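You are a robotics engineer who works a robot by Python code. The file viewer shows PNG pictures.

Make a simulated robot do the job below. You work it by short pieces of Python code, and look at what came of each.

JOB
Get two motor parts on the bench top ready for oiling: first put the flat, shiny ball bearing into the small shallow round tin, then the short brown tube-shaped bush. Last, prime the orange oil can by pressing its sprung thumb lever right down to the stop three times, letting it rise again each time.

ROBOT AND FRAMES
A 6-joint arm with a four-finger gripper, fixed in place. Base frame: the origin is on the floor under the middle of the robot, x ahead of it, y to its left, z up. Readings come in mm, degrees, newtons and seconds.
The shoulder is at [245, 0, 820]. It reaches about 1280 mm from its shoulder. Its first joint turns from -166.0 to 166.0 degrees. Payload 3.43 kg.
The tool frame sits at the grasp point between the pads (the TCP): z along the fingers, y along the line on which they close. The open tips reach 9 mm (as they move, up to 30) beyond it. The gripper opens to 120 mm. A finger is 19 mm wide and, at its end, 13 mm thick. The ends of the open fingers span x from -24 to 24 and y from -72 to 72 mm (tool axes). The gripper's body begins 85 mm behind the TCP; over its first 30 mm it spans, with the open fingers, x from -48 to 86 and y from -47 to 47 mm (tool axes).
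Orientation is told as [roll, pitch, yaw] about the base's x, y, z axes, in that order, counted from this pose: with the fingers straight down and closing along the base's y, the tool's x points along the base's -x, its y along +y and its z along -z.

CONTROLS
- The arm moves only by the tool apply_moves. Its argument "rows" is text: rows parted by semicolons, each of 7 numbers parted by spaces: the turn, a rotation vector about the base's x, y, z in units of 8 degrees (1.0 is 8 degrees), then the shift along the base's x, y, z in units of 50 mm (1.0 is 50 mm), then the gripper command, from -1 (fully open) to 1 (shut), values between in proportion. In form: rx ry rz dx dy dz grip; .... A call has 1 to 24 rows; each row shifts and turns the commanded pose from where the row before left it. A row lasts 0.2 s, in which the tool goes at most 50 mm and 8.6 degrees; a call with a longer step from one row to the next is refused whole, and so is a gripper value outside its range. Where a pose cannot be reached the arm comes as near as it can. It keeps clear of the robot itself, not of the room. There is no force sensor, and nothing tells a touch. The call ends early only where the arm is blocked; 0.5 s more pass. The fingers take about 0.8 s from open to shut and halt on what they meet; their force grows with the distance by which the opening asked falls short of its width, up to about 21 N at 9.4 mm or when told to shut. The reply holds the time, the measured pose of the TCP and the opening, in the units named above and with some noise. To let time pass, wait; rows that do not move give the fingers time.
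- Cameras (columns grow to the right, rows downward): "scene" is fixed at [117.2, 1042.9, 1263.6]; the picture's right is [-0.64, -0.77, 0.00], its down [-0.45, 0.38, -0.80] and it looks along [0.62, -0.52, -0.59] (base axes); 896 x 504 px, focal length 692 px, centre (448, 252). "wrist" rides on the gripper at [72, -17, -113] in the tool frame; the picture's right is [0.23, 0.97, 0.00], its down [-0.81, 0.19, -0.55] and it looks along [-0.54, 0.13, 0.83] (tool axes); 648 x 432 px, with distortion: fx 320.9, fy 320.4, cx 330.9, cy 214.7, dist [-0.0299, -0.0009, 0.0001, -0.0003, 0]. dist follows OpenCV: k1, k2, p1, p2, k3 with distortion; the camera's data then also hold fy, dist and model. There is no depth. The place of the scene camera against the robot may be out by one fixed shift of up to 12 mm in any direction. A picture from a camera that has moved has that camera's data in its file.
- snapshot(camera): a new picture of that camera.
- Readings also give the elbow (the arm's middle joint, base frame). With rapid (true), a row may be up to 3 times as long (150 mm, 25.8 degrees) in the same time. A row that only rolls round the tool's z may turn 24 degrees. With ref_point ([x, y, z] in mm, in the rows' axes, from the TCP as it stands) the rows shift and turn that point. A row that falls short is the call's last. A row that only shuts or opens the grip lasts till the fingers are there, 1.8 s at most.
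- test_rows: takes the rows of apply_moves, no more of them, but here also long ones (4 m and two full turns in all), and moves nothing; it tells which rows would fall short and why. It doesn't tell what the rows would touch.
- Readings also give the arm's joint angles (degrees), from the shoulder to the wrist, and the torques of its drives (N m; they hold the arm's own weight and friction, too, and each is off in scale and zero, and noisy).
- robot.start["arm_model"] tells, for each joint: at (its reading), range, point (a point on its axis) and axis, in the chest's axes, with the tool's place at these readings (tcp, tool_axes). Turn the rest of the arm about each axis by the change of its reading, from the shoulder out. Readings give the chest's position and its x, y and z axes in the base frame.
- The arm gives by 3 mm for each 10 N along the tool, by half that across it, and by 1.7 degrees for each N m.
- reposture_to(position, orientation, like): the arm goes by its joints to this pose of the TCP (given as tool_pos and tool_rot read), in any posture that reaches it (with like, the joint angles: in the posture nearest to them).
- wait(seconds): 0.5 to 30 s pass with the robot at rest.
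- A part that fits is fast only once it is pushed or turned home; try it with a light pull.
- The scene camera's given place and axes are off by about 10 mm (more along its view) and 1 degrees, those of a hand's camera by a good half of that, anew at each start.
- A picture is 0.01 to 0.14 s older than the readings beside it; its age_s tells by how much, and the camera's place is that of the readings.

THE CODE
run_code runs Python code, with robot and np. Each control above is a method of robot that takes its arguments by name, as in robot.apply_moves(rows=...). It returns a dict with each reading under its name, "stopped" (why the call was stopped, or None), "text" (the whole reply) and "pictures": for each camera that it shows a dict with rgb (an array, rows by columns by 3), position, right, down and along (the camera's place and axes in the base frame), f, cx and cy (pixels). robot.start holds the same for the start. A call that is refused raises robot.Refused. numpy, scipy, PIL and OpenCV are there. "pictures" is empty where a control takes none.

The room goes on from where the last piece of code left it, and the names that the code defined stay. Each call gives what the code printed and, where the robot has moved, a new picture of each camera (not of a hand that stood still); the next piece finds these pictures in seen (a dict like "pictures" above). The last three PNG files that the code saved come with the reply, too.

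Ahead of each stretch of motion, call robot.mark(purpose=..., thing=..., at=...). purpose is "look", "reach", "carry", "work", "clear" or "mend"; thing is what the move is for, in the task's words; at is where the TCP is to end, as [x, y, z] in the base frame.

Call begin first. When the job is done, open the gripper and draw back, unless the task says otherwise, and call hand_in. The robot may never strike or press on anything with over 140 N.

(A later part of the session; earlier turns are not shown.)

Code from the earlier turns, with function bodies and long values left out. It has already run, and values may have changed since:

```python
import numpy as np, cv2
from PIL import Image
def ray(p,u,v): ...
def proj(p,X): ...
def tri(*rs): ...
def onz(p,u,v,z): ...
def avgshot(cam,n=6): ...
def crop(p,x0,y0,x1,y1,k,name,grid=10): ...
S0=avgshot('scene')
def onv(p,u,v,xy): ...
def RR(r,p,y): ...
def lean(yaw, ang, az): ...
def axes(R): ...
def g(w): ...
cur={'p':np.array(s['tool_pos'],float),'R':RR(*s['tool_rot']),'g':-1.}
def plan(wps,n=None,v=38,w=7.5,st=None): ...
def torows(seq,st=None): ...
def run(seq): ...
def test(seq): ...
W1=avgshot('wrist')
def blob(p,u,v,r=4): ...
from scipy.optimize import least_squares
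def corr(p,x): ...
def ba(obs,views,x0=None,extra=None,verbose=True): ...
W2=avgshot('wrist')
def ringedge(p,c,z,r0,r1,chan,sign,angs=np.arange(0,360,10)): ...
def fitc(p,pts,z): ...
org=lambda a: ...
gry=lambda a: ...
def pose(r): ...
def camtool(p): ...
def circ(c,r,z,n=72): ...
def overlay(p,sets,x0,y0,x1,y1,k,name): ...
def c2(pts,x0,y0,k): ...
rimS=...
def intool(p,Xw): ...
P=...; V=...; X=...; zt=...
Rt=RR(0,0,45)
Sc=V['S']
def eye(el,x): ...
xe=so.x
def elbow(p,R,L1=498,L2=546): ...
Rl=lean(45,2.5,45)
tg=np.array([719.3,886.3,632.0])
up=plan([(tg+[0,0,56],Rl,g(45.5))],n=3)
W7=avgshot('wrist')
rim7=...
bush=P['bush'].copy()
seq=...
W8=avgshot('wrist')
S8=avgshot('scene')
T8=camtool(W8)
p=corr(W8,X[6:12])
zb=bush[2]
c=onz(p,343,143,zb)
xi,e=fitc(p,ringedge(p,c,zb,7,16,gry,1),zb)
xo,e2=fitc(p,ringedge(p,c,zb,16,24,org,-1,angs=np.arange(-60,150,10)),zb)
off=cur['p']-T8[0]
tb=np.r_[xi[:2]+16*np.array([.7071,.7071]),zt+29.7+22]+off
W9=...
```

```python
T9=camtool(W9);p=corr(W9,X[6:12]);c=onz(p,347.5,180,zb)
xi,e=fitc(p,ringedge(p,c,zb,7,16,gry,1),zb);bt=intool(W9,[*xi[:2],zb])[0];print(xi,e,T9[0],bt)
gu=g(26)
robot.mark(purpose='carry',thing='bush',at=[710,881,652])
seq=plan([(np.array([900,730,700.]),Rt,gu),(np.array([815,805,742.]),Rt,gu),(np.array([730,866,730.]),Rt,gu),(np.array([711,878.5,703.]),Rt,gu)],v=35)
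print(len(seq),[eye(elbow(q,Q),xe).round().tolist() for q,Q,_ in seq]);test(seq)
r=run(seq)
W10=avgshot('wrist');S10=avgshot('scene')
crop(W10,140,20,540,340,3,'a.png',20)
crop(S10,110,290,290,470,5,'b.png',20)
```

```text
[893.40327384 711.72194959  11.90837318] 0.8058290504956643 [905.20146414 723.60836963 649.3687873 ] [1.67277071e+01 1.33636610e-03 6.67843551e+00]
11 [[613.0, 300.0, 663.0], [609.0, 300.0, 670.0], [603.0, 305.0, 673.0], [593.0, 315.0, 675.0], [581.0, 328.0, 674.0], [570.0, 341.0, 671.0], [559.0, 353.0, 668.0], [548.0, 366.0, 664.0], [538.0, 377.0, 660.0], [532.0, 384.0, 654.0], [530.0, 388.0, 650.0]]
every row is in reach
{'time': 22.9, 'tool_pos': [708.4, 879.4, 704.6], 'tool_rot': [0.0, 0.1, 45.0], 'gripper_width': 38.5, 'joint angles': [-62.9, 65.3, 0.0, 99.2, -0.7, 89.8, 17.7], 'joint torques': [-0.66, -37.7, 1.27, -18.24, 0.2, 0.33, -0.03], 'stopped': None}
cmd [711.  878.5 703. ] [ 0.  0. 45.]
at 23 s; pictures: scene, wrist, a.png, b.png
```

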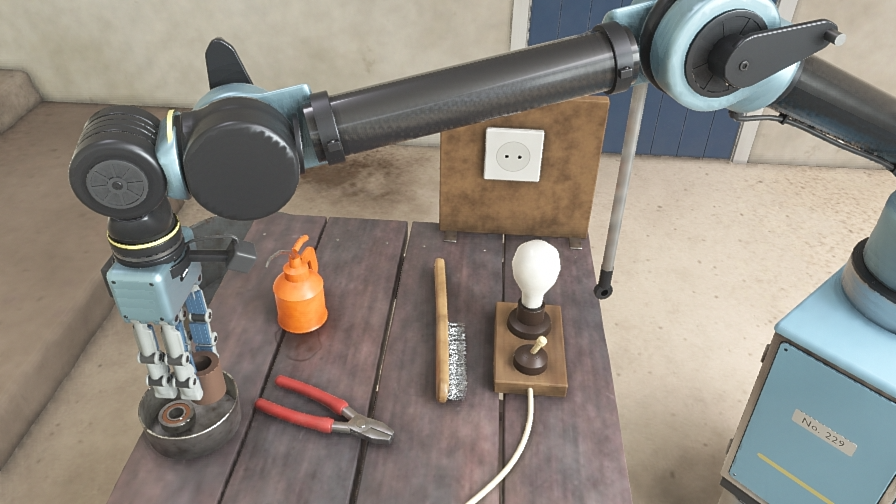

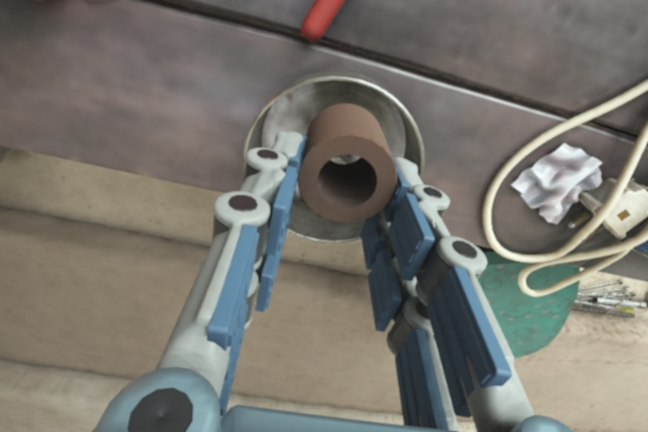

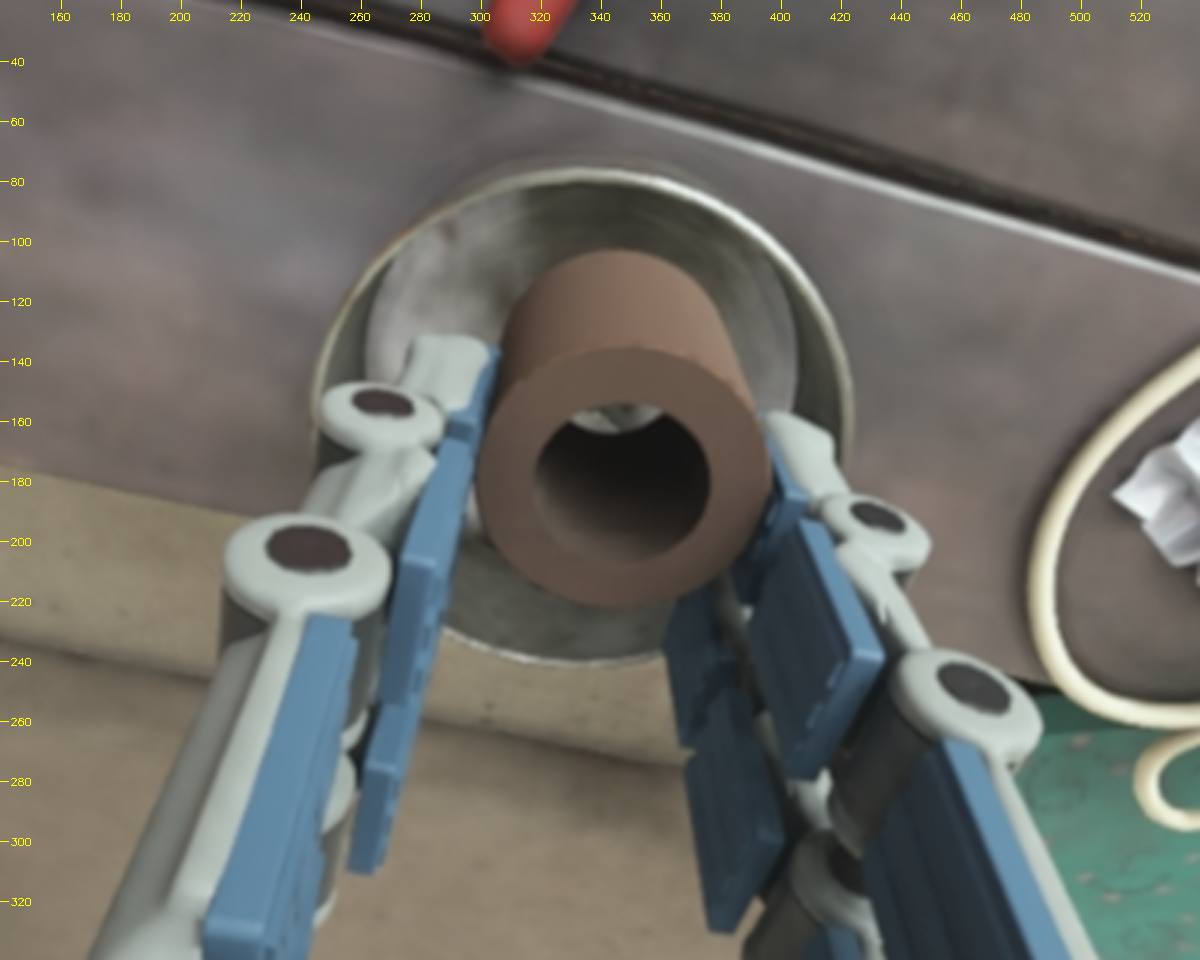

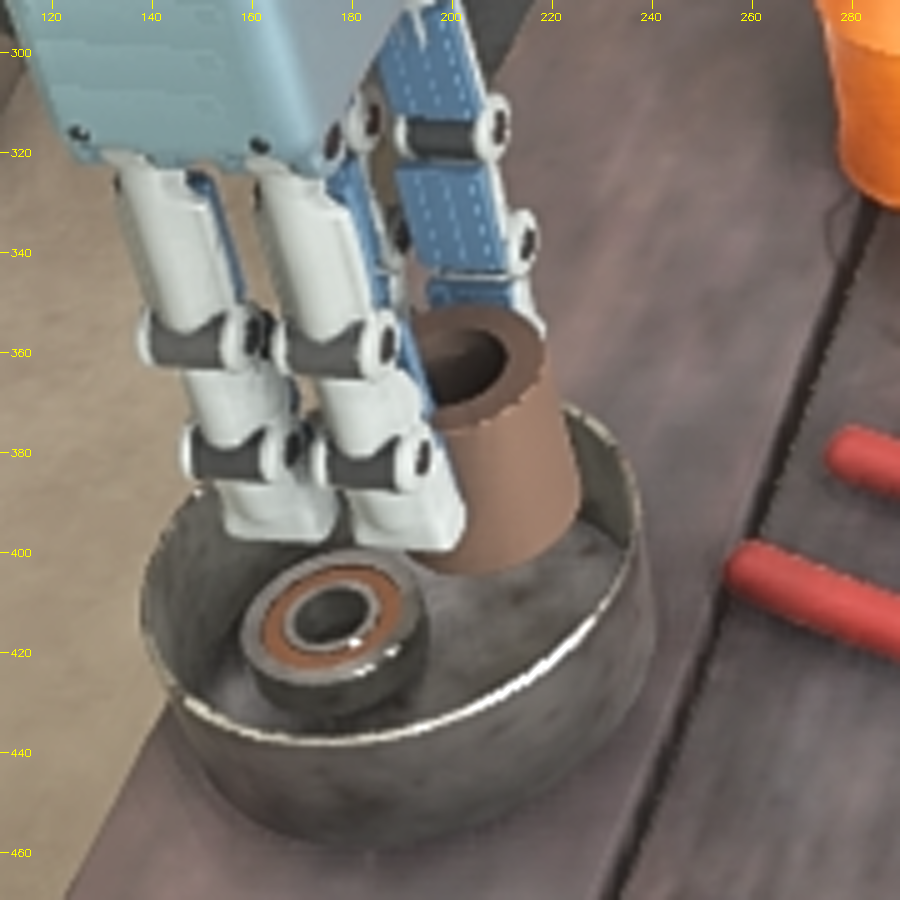

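```python
T10=camtool(W10);p=corr(W10,X[6:12])
rim10=c2([(317,400),(335,322),(385,252),(450,203),(520,181),(590,174),(670,186),(730,214),(790,265),(830,330),(848,410),(450,632),(520,656),(590,664),(655,658)],140,20,3)
xt,e=fitc(p,rim10,636.5);print(xt,e,T10[0],intool(W10,[*xt[:2],636.5]),cur['p']-T10[0])
rimS2=c2([(142,610),(160,680),(200,715),(270,738),(340,741),(430,725),(520,685),(580,635),(625,565),(638,505),(620,450),(580,413),(170,520)],110,290,5)
print(fitc(Sc,rimS2,636.5),fitc(Sc,rimS,636.5))
c=onz(Sc,176,412.5,612);print(fitc(corr(S10,X[:6]),ringedge(corr(S10,X[:6]),c,612,12.5,17.5,org,-1),612))
```

```text
[715.59634813 885.46625268  53.56769151] 0.3370533142444537 [710.56862585 878.85927679 705.42186971] [[-8.40630407  0.92986379 68.90308851]] [ 0.43137415 -0.35927679 -2.42186971]
(array([714.54551744, 887.50538326,  53.88891828]), np.float64(0.3189751527755995)) (array([715.0175115 , 885.99163097,  53.59007045]), np.float64(0.5498592078312645))
(array([727.93514801, 901.37068809,  15.10776332]), np.float64(0.13643154383108194))
at 23 s; pictures: none, as the robot has not moved
```

```python
A=axes(Rt);t2=cur['p']-0.7*A[:,0]+0.8*A[:,1];t2[2]=649.8;print(t2,eye(elbow(t2,Rt),xe))
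r=run(plan([(t2,Rt,gu)],n=5))
W11=avgshot('wrist');S11=avgshot('scene')
crop(W11,140,40,540,360,3,'a.png',20)
crop(S11,110,300,290,480,5,'b.png',20)
```

```text
[710.92928932 879.56066017 649.8       ] [533.18024141 394.49711826 633.01742203]
{'time': 24.1, 'tool_pos': [707.7, 880.0, 652.4], 'tool_rot': [-0.1, 0.3, 45.1], 'gripper_width': 38.5, 'joint angles': [-62.8, 67.6, 0.0, 103.6, -0.6, 90.0, 17.7], 'joint torques': [0.46, -35.78, 1.15, -14.95, 0.13, -0.19, -0.15], 'stopped': None}
cmd [710.9 879.6 649.8] [ 0.  0. 45.]
at 24 s; pictures: scene, wrist, a.png, b.png
```

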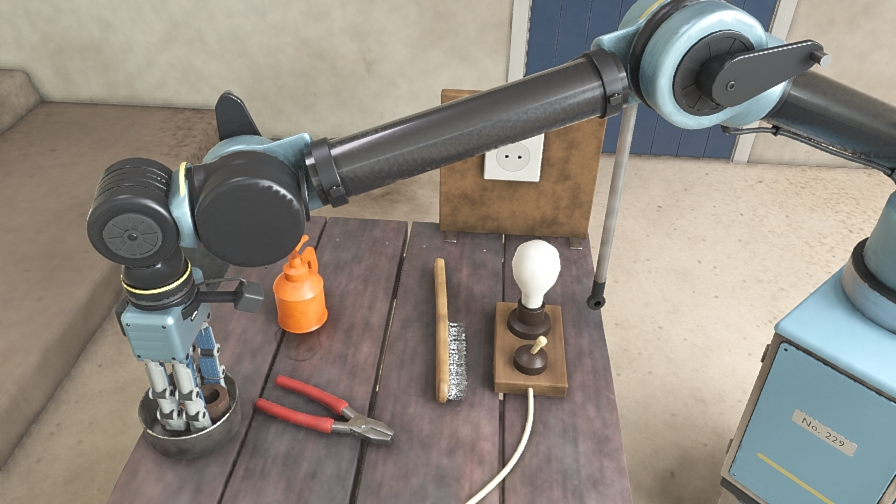

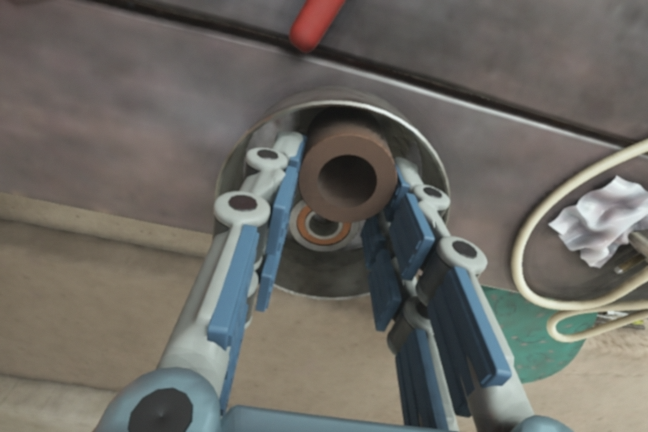

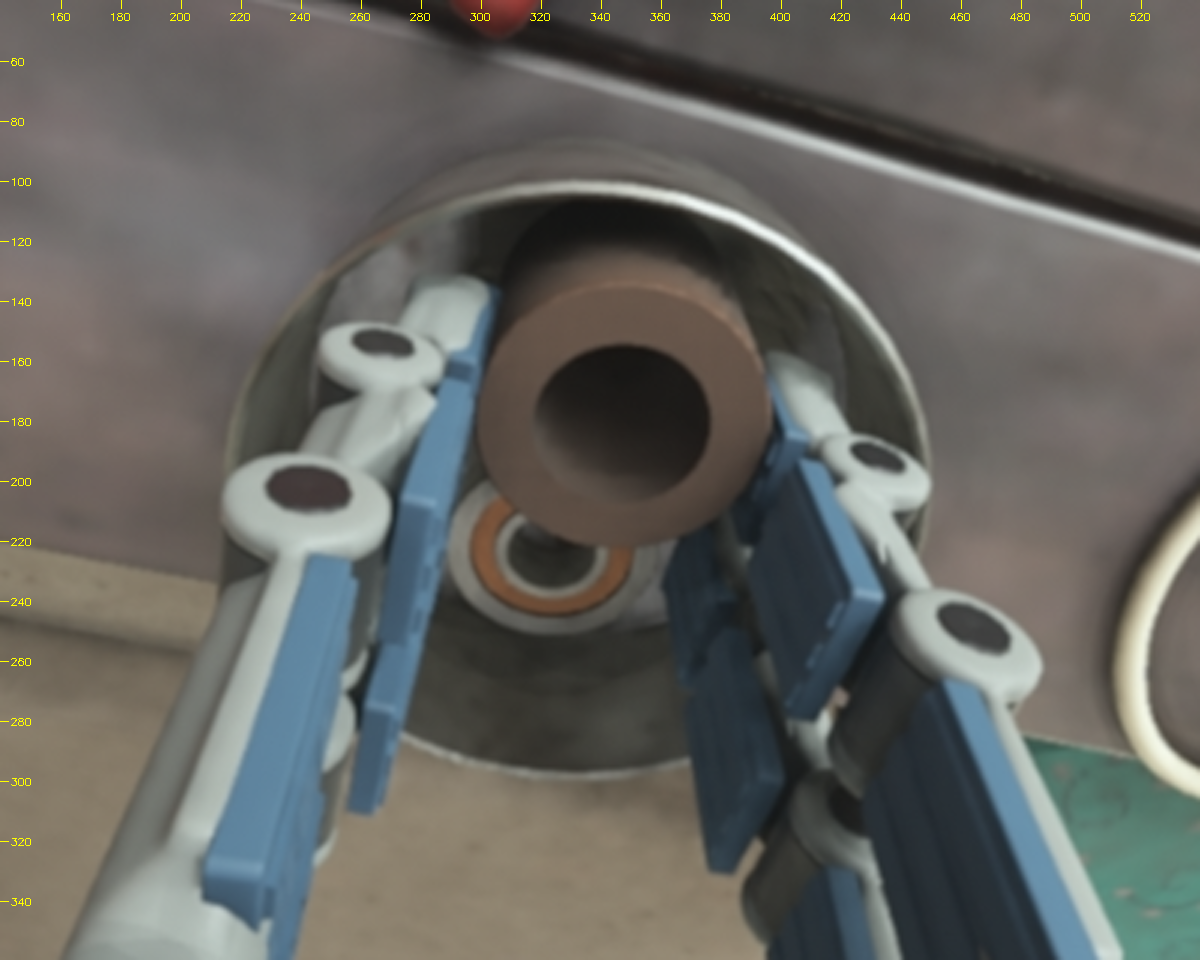

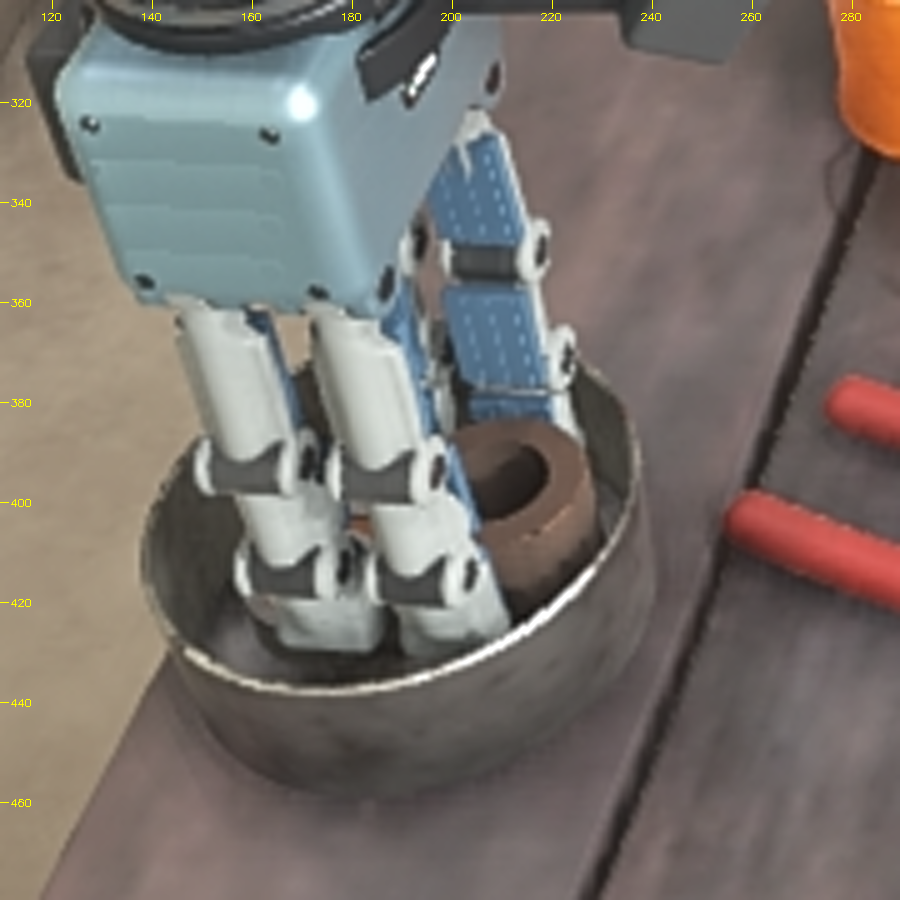

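```python
crop(W1,300,175,400,285,10,'a.png',10)
crop(W2,235,195,345,395,6,'b.png',10)
crop(S0,275,228,330,290,18,'c.png',5)
```

```text
at 24 s; pictures: a.png, b.png, c.png
```

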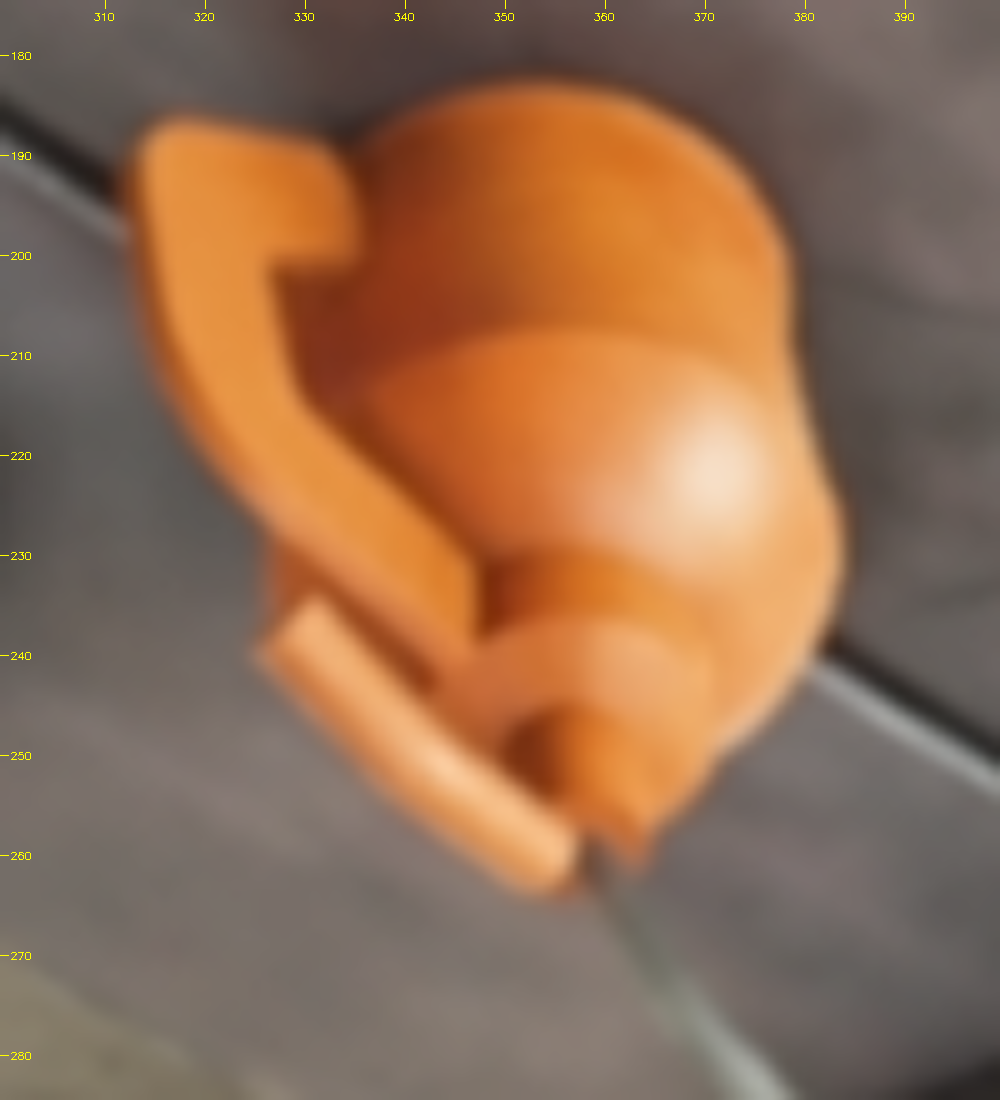

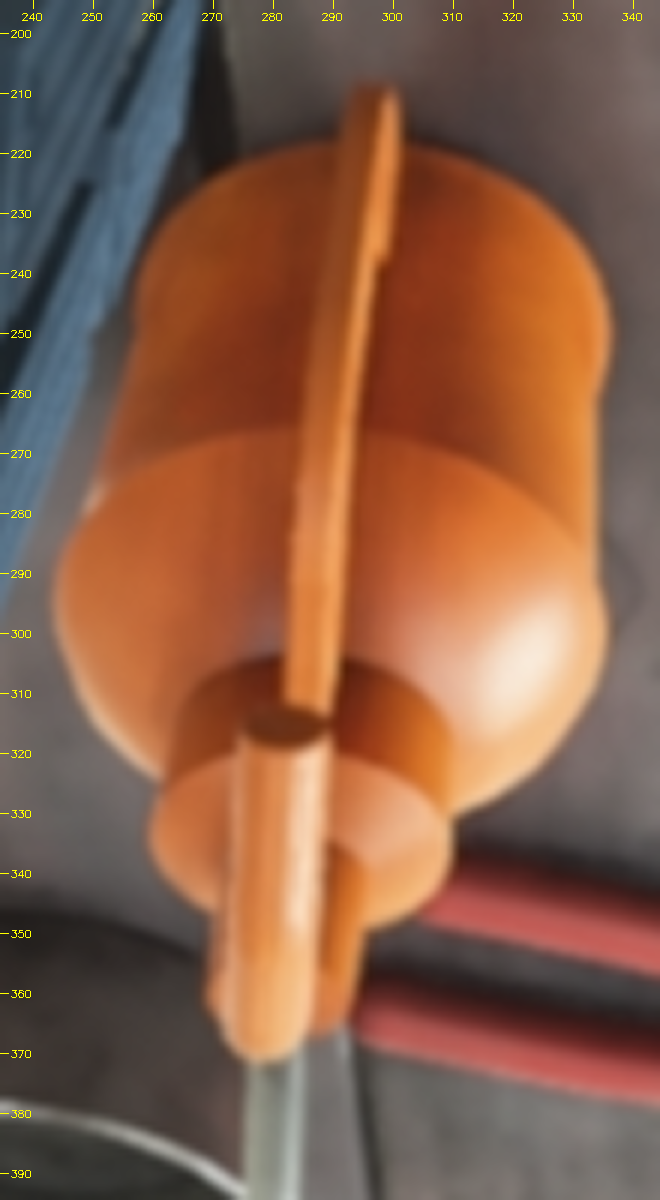

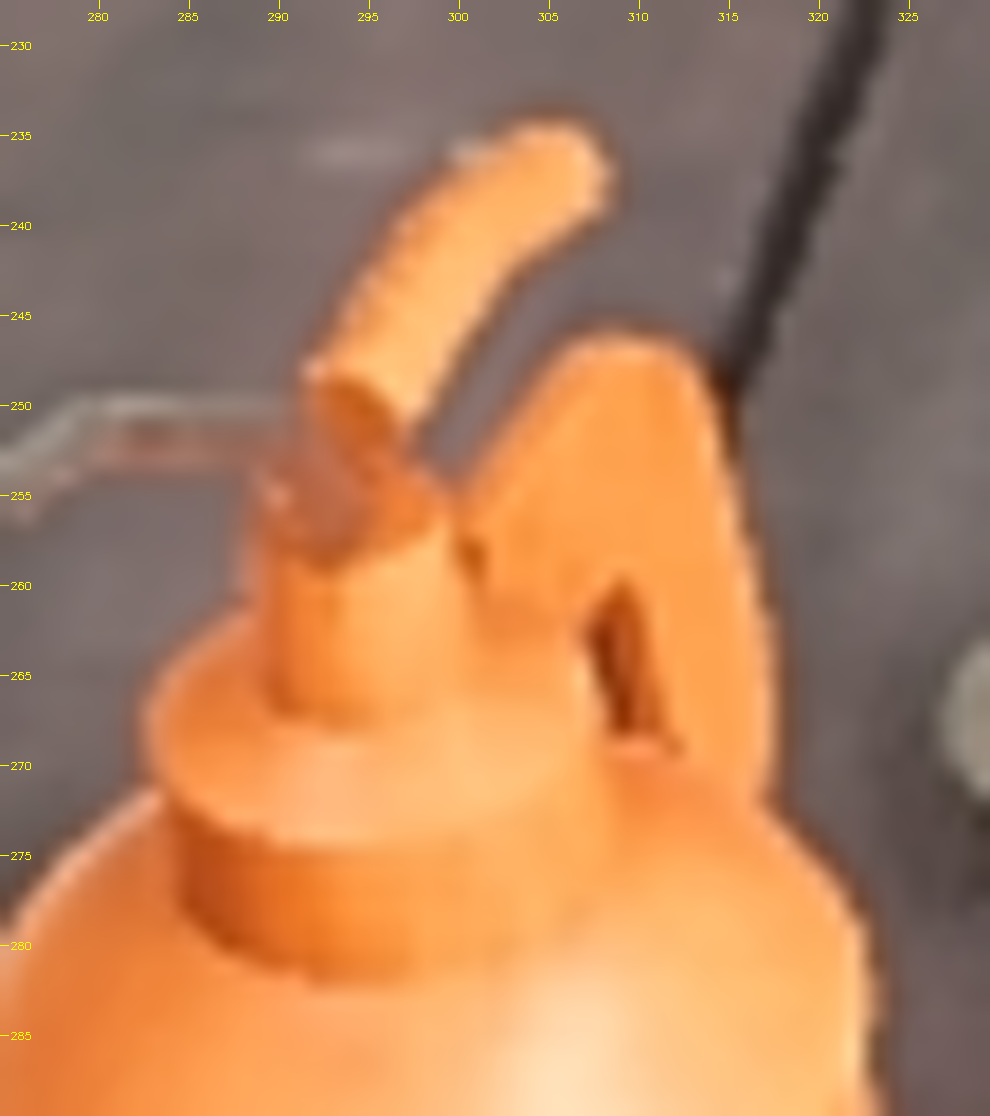

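```python
V1,V2=V['W1'],V['W2']
base={'S':c2([(463,810),(490,865),(560,898),(640,907),(740,890),(820,840),(860,770)],220,220,8),'W1':c2([(350,135),(450,95),(550,78),(650,100),(740,170),(790,255)],300,175,10),'W2':c2([(135,295),(165,220),(240,168),(320,143),(440,147),(530,185),(595,255),(612,330)],235,195,6)}
sho={'S':c2([(427,560),(470,615),(540,645),(620,650),(720,622),(790,570),(825,500)],220,220,8),'W1':c2([(400,375),(480,340),(570,327),(680,345),(845,540)],300,175,10),'W2':c2([(55,590),(100,500),(190,445),(270,428),(400,435),(500,475),(580,545),(607,630)],235,195,6)}
cap={'S':c2([(143,720),(175,800),(240,838),(330,848),(450,822),(540,770),(200,640)],275,228,18),'W1':c2([(440,690),(490,640),(570,616),(660,635),(712,700)],300,175,10),'W2':c2([(148,835),(175,780),(230,757),(340,752),(410,780),(452,845),(430,900),(370,930),(200,903)],235,195,6)}
def fit3(d,z0):
    def res(x):
        return np.concatenate([np.linalg.norm(np.array([onz(V[v],*uv,x[2])[:2] for uv in pts])-x[:2],axis=1)-x[3] for v,pts in d.items()])
    so=least_squares(res,[790,694,z0,30]);return so.x.round(1),np.std(so.fun).round(2)
for d,z in((base,600),(sho,655),(cap,685)): print(fit3(d,z))
cc=fit3(cap,685)[0][:2]
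Xl,e=tri(ray(Sc,305.6,237),ray(V1,328.3,237.2),ray(V2,282,315.6));print(Xl,e)
dl=(Xl[:2]-cc)/np.linalg.norm(Xl[:2]-cc);print(np.degrees(np.arctan2(dl[1],dl[0])),np.degrees(np.arctan2(*(cc-P['spout'][:2])[::-1])))
def onplane(p,u,v,dl=dl,o=0):
    n=np.array([-dl[1],dl[0],0]);c,d=ray(p,u,v);Q=c+d*((np.r_[cc,0]+o*n-c)@n)/(d@n);return np.array([(Q[:2]-cc)@dl,Q[2]])
# rectified side views
def rect(p,name,k=6):
    ss,zz=np.meshgrid(np.arange(-60,80,1/k),np.arange(750,590,-1/k))
    Q=np.c_[cc[0]+ss.ravel()*dl[0],cc[1]+ss.ravel()*dl[1],zz.ravel()];uv=proj(p,Q).astype(np.float32)
    a=cv2.remap(p['rgb'],uv[:,0].reshape(ss.shape),uv[:,1].reshape(ss.shape),cv2.INTER_CUBIC).copy()
    for s_ in range(-60,80,10): cv2.line(a,((s_+60)*k,0),((s_+60)*k,a.shape[0]),(0,255,255),1);cv2.putText(a,str(s_),((s_+60)*k+2,12),0,.4,(255,255,255),1)
    for z_ in range(750,590,-10): cv2.line(a,(0,(750-z_)*k),(a.shape[1],(750-z_)*k),(0,255,255),1);cv2.putText(a,str(z_),(2,(750-z_)*k-2),0,.4,(255,255,255),1)
    Image.fromarray(a).save(name)
rect(V1,'a.png');rect(Sc,'b.png')
```

```text
(array([792.5, 695. , 600.3,  34.3]), np.float64(0.54))
(array([792.8, 695.1, 656.3,  32.9]), np.float64(0.35))
(array([792.8, 695.4, 686.4,  16.2]), np.float64(0.47))
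[819.03536035 661.74242574 705.09585699] [0.6, 0.4, 0.1]
-52.06434599590494 -44.5679706851703
at 24 s; pictures: a.png, b.png
```

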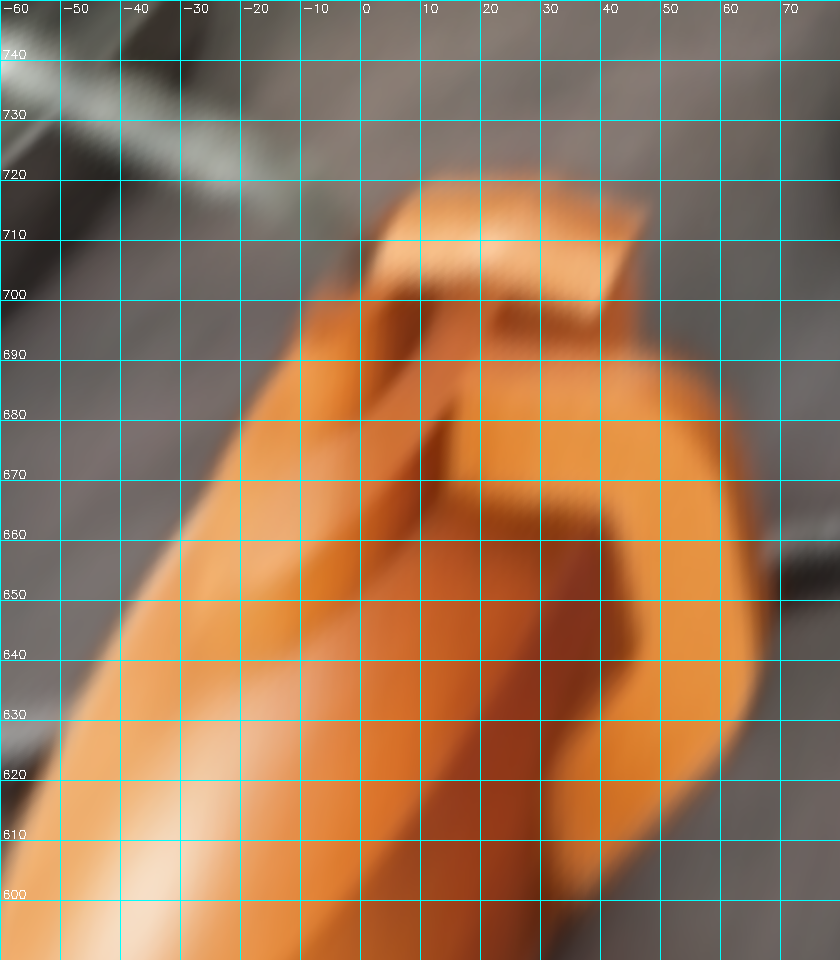

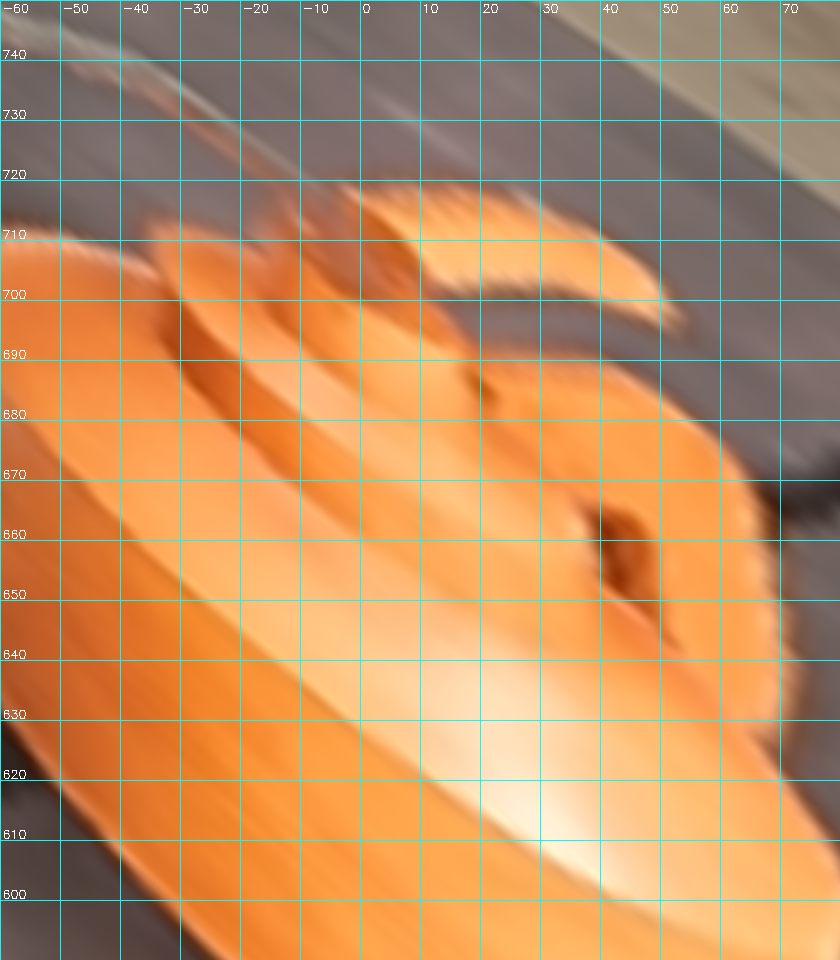

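```python
robot.mark(purpose='clear',thing='bush',at=[711,880,700])
r=run([(cur['p'],cur['R'],g(44.5))])
r=run(plan([(cur['p']+[0,0,48],Rt,g(44.5))],n=3))
W12=avgshot('wrist',3);S12=avgshot('scene',3)
crop(W12,140,20,540,340,3,'c.png',20)
Rp=RR(0,0,38);nl=np.array([-dl[1],dl[0]])
hp=np.r_[cc+41*dl+14.5*nl,757]+[1.5,-1.5,-1.8];print(hp)
robot.mark(purpose='reach',thing='thumb lever of the oil can',at=hp.round().tolist())
seq=plan([(np.array([728,868,735.]),Rt,g(38)),(np.array([790,812,780.]),RR(0,0,43),g(15)),(np.array([833,715,785.]),RR(0,0,39),1),(hp,Rp,1)],v=36)
print(len(seq));test(seq)
r=run(seq)
W13=avgshot('wrist');S13=avgshot('scene')
crop(W13,200,20,520,300,4,'a.png',20)
crop(S13,240,170,360,300,8,'b.png',10)
```

```text
{'time': 24.7, 'tool_pos': [707.1, 878.9, 651.7], 'tool_rot': [0.0, -0.1, 45.1], 'gripper_width': 43.9, 'joint angles': [-62.9, 67.3, 0.0, 104.2, -0.7, 89.5, 17.8], 'joint torques': [-1.13, -36.51, 1.43, -16.34, 0.14, 0.01, -0.05], 'stopped': None}
cmd [710.9 879.6 649.8] [ 0.  0. 45.]
{'time': 25.7, 'tool_pos': [708.4, 879.9, 700.2], 'tool_rot': [0.0, 0.0, 45.1], 'gripper_width': 43.9, 'joint angles': [-62.9, 65.3, 0.0, 99.8, -0.7, 89.5, 17.7], 'joint torques': [-0.01, -36.34, 1.4, -16.6, 0.18, 0.02, -0.09], 'stopped': None}
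cmd [710.9 879.6 697.8] [ 0.  0. 45.]
[830.94199488 670.47748496 755.2       ]
10
every row is in reach
{'time': 28.1, 'tool_pos': [828.3, 672.1, 756.2], 'tool_rot': [0.2, 0.2, 38.2], 'gripper_width': 0.1, 'joint angles': [-49.6, 47.1, 0.0, 109.7, -0.3, 89.5, 11.4], 'joint torques': [-0.78, -31.11, 1.16, -16.26, 0.08, 0.1, -0.01], 'stopped': None}
cmd [830.9 670.5 755.2] [ 0.  0. 38.]
at 28 s; pictures: scene, wrist, c.png, a.png, b.png
```

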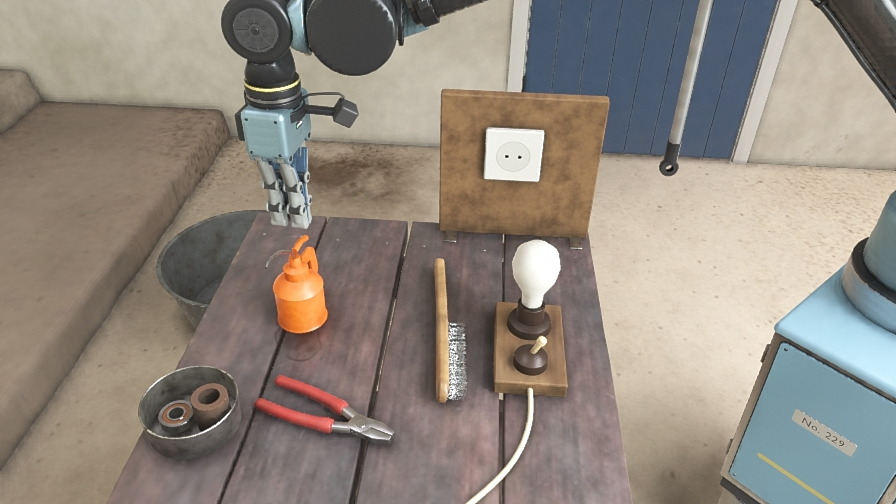

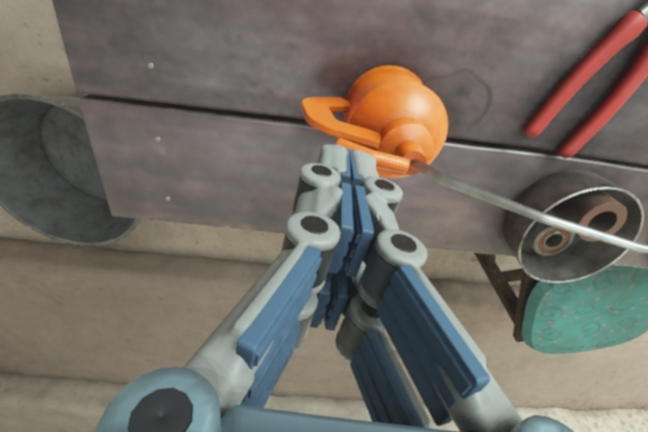

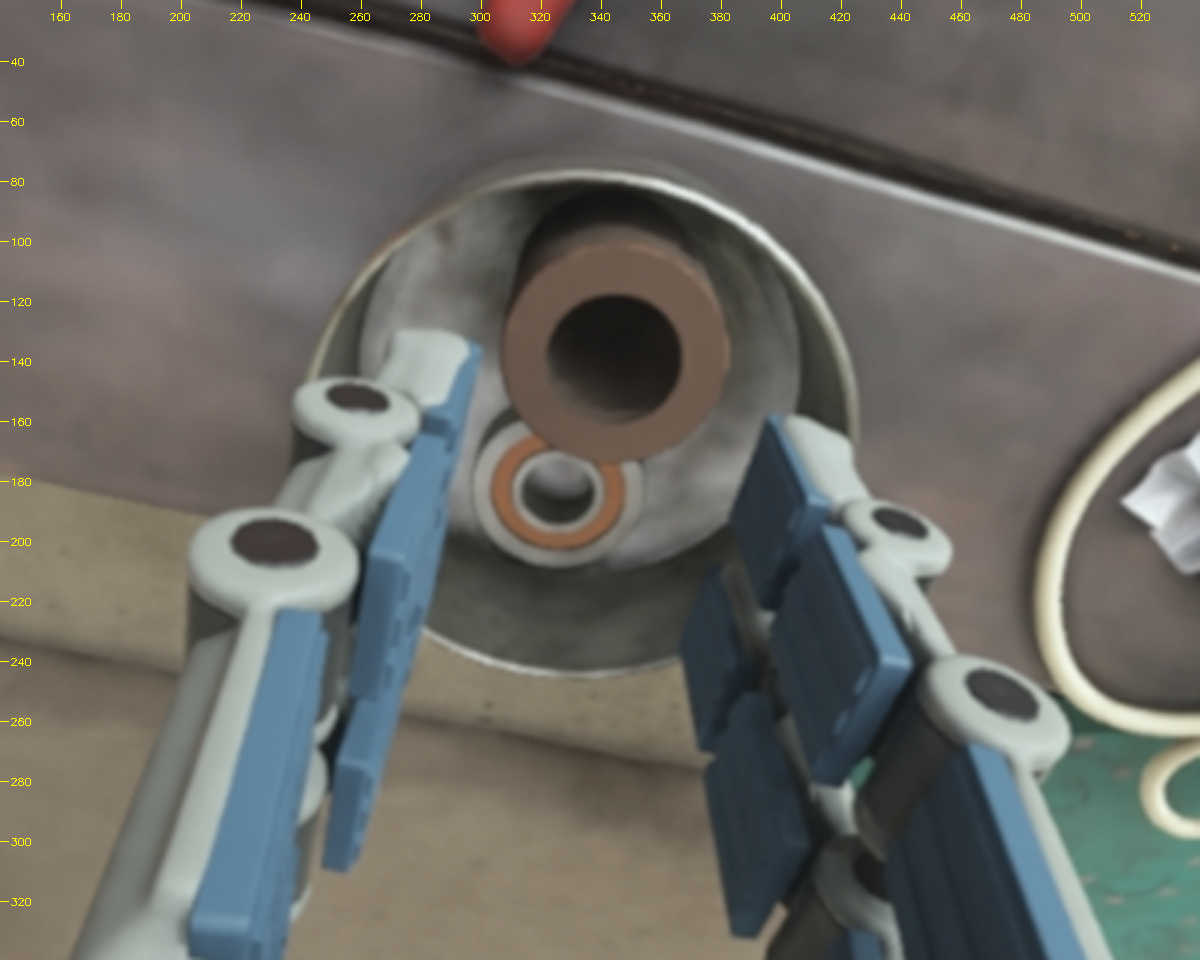

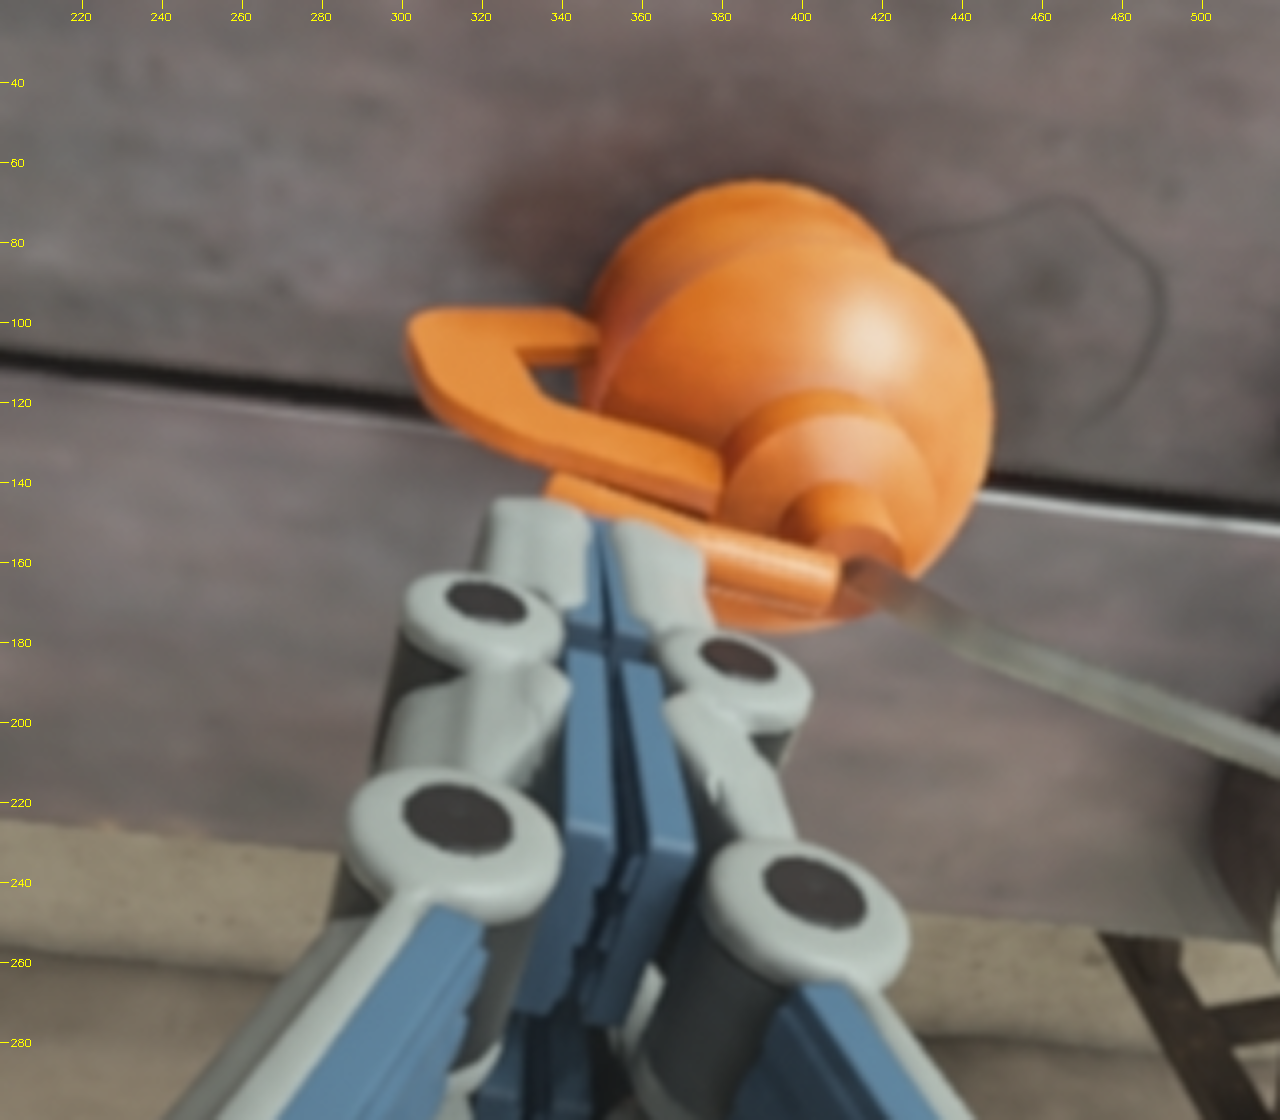

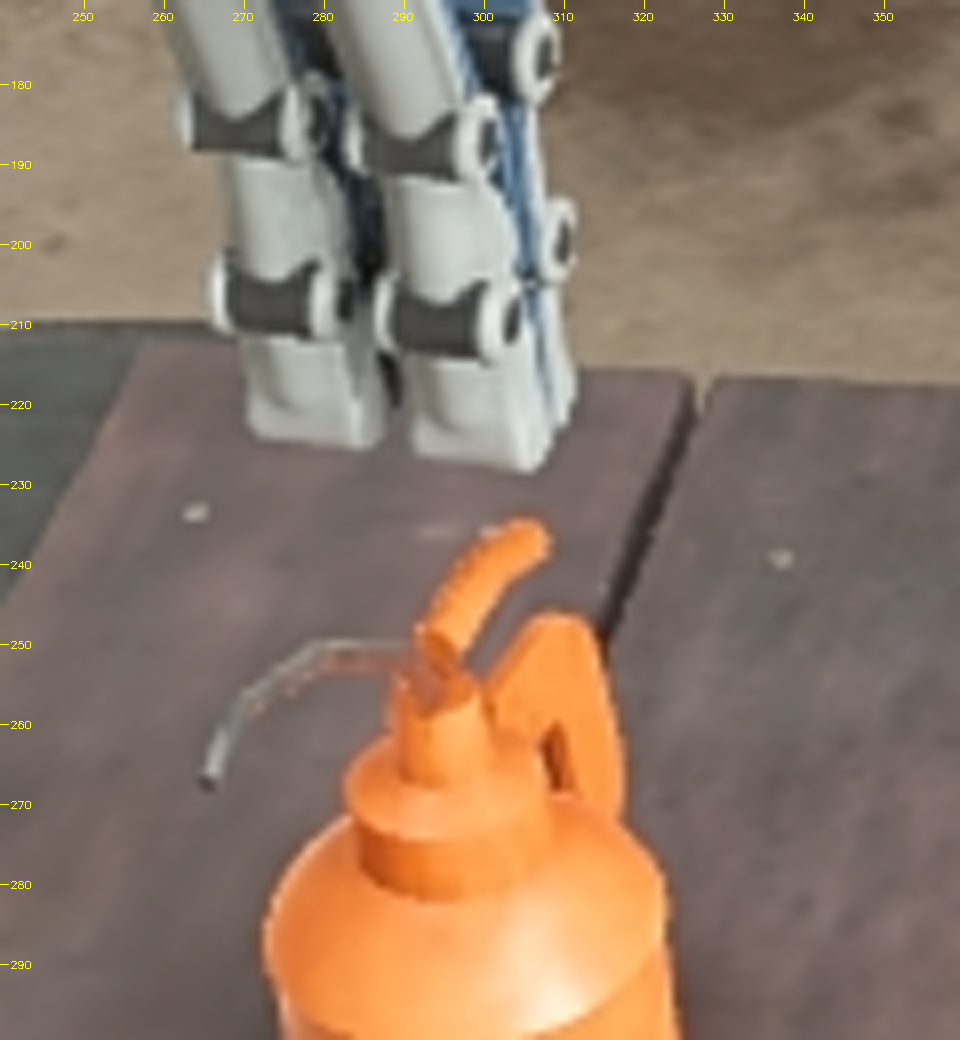

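```python
T13=camtool(W13);p13=corr(W13,X[6:12]);print(T13[0],cur['p']-T13[0])
rect(p13,'a.png')
def sp(s_,z,o=0): return np.r_[cc+s_*dl+o*nl,z]
lev=np.array([sp(s_,z) for s_,z in zip(np.linspace(4,43,14),np.interp(np.linspace(4,43,14),[4,15,30,43],[709.5,710.5,709,705]))])
def tipbox(T,zz): return np.array([T[0]+T[1]@np.array([x,y,zz]) for x in (24,5) for y in np.linspace(-13,13,9)])
overlay(p13,[circ(cc,16.2,686.4),circ(cc,32.9,656.3),circ(cc,34.3,600.3),lev,tipbox(T13,27.5)],280,50,470,200,6,'b.png')
overlay(Sc|{'rgb':S13['rgb']},[circ(cc,16.2,686.4),circ(cc,32.9,656.3),circ(cc,34.3,600.3),lev,tipbox(T13,27.5)],260,200,340,290,11,'c.png')
print(intool(W13,lev).round(1))
```

```text
[829.06361459 672.19878355 755.56142931] [ 1.87838029 -1.72129859 -0.36142931]
[[14.1 36.3 46.3]
 [14.2 33.3 46. ]
 [14.2 30.3 45.7]
 [14.2 27.3 45.4]
 [14.2 24.3 45.3]
 [14.2 21.3 45.6]
 [14.2 18.3 45.9]
 [14.2 15.3 46.2]
 [14.3 12.3 46.5]
 [14.3  9.3 46.9]
 [14.3  6.3 47.8]
 [14.3  3.3 48.7]
 [14.3  0.3 49.6]
 [14.3 -2.7 50.5]]
at 28 s; pictures: a.png, b.png, c.png
```

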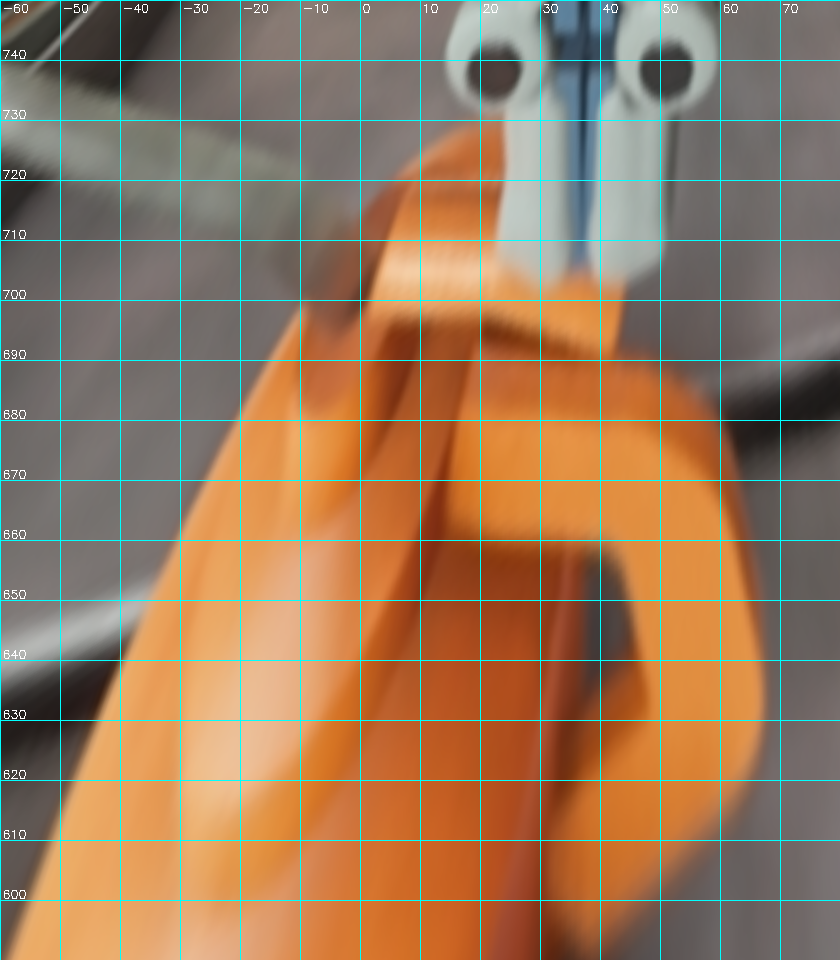

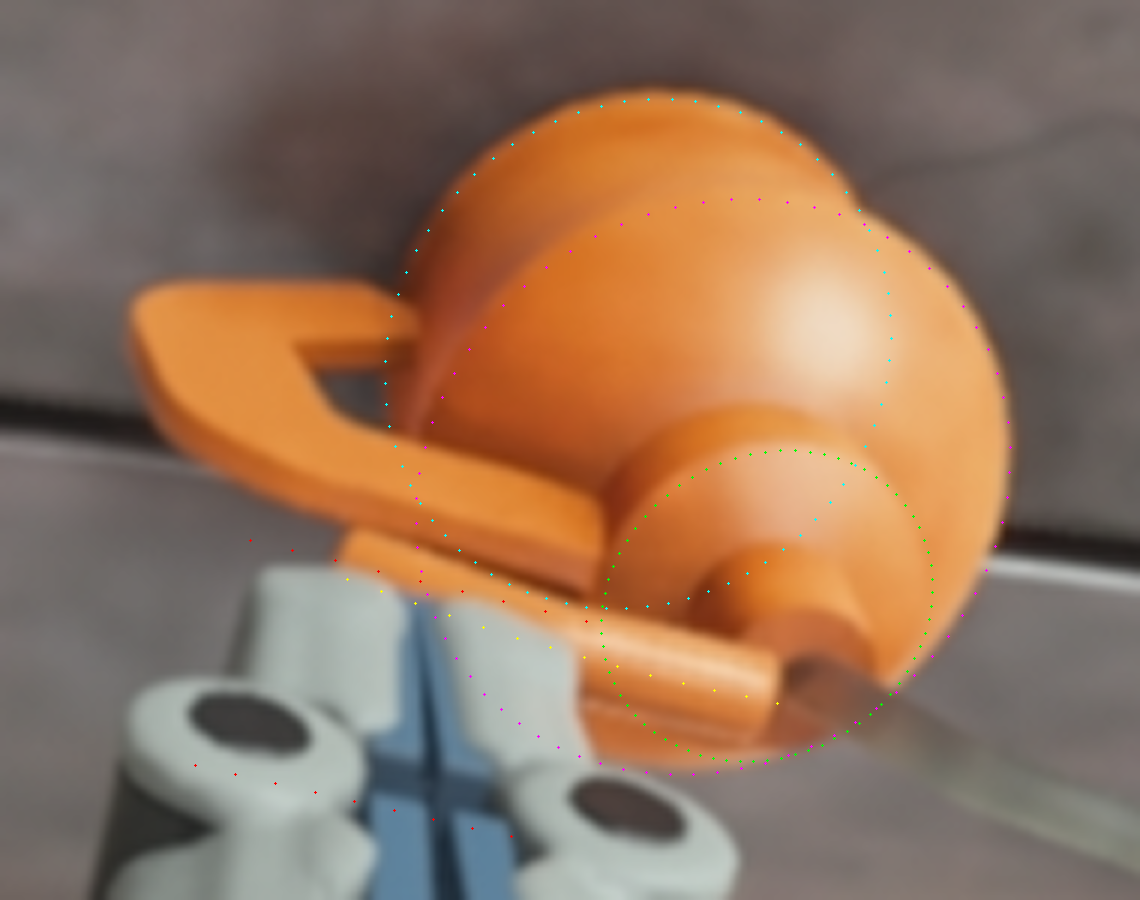

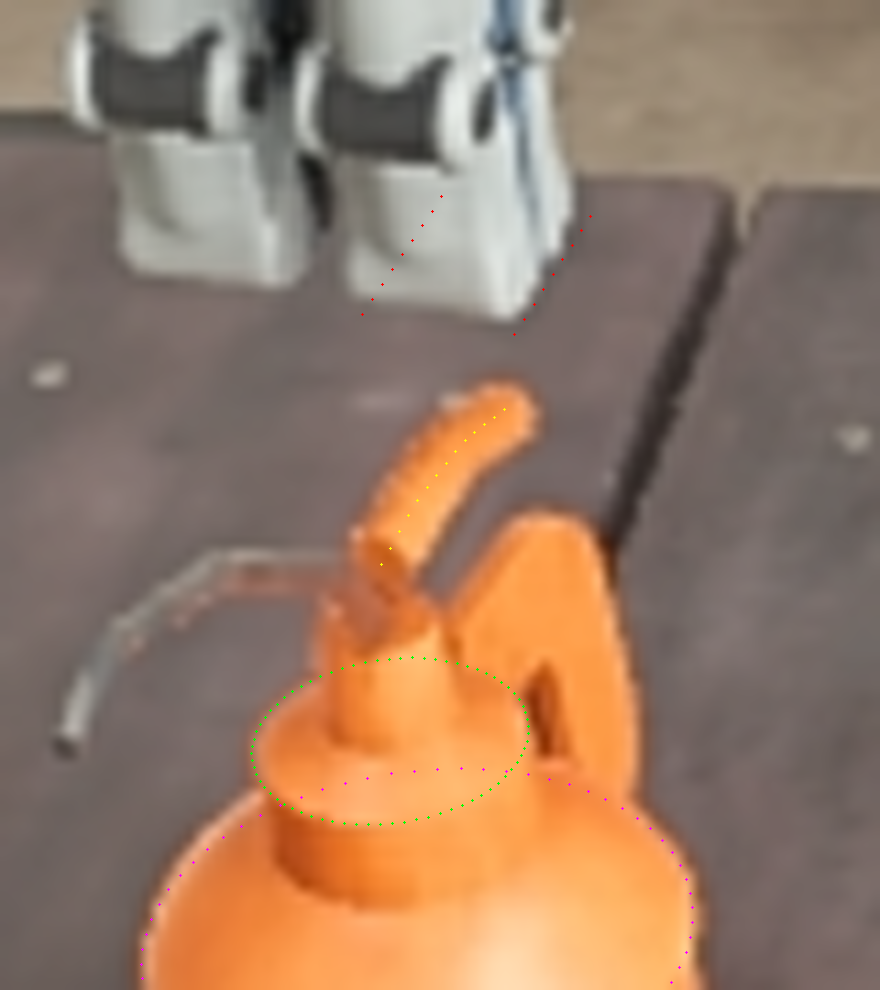

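```python
pxy=hp[:2]-1.0*dl
robot.mark(purpose='work',thing='thumb lever of the oil can',at=[round(pxy[0]),round(pxy[1]),728])
def goz(zs): return run([(np.r_[pxy,z],Rp,1) for z in zs])
r=goz([747,740,735,731])
def look(n):
    Wn=avgshot('wrist');Sn=avgshot('scene');print(camtool(Wn)[0].round(1))
    crop(Wn,280,50,480,220,5,'a.png',20);crop(Sn,260,205,340,340,8,'b.png',10)
    rect(corr(Sn,X[:6]),'c.png');return Wn,Sn
W14,S14=look(14)
```

```text
{'time': 29.2, 'tool_pos': [828.4, 671.3, 732.4], 'tool_rot': [0.2, 0.2, 38.1], 'gripper_width': 0.1, 'joint angles': [-49.6, 48.3, 0.0, 111.9, -0.4, 89.7, 11.4], 'joint torques': [-0.96, -30.43, 1.21, -14.18, 0.32, 0.54, -0.08], 'stopped': None}
cmd [830.3 671.3 731. ] [ 0.  0. 38.]
[830.5 671.  732.6]
at 29 s; pictures: scene, wrist, a.png, b.png, c.png
```

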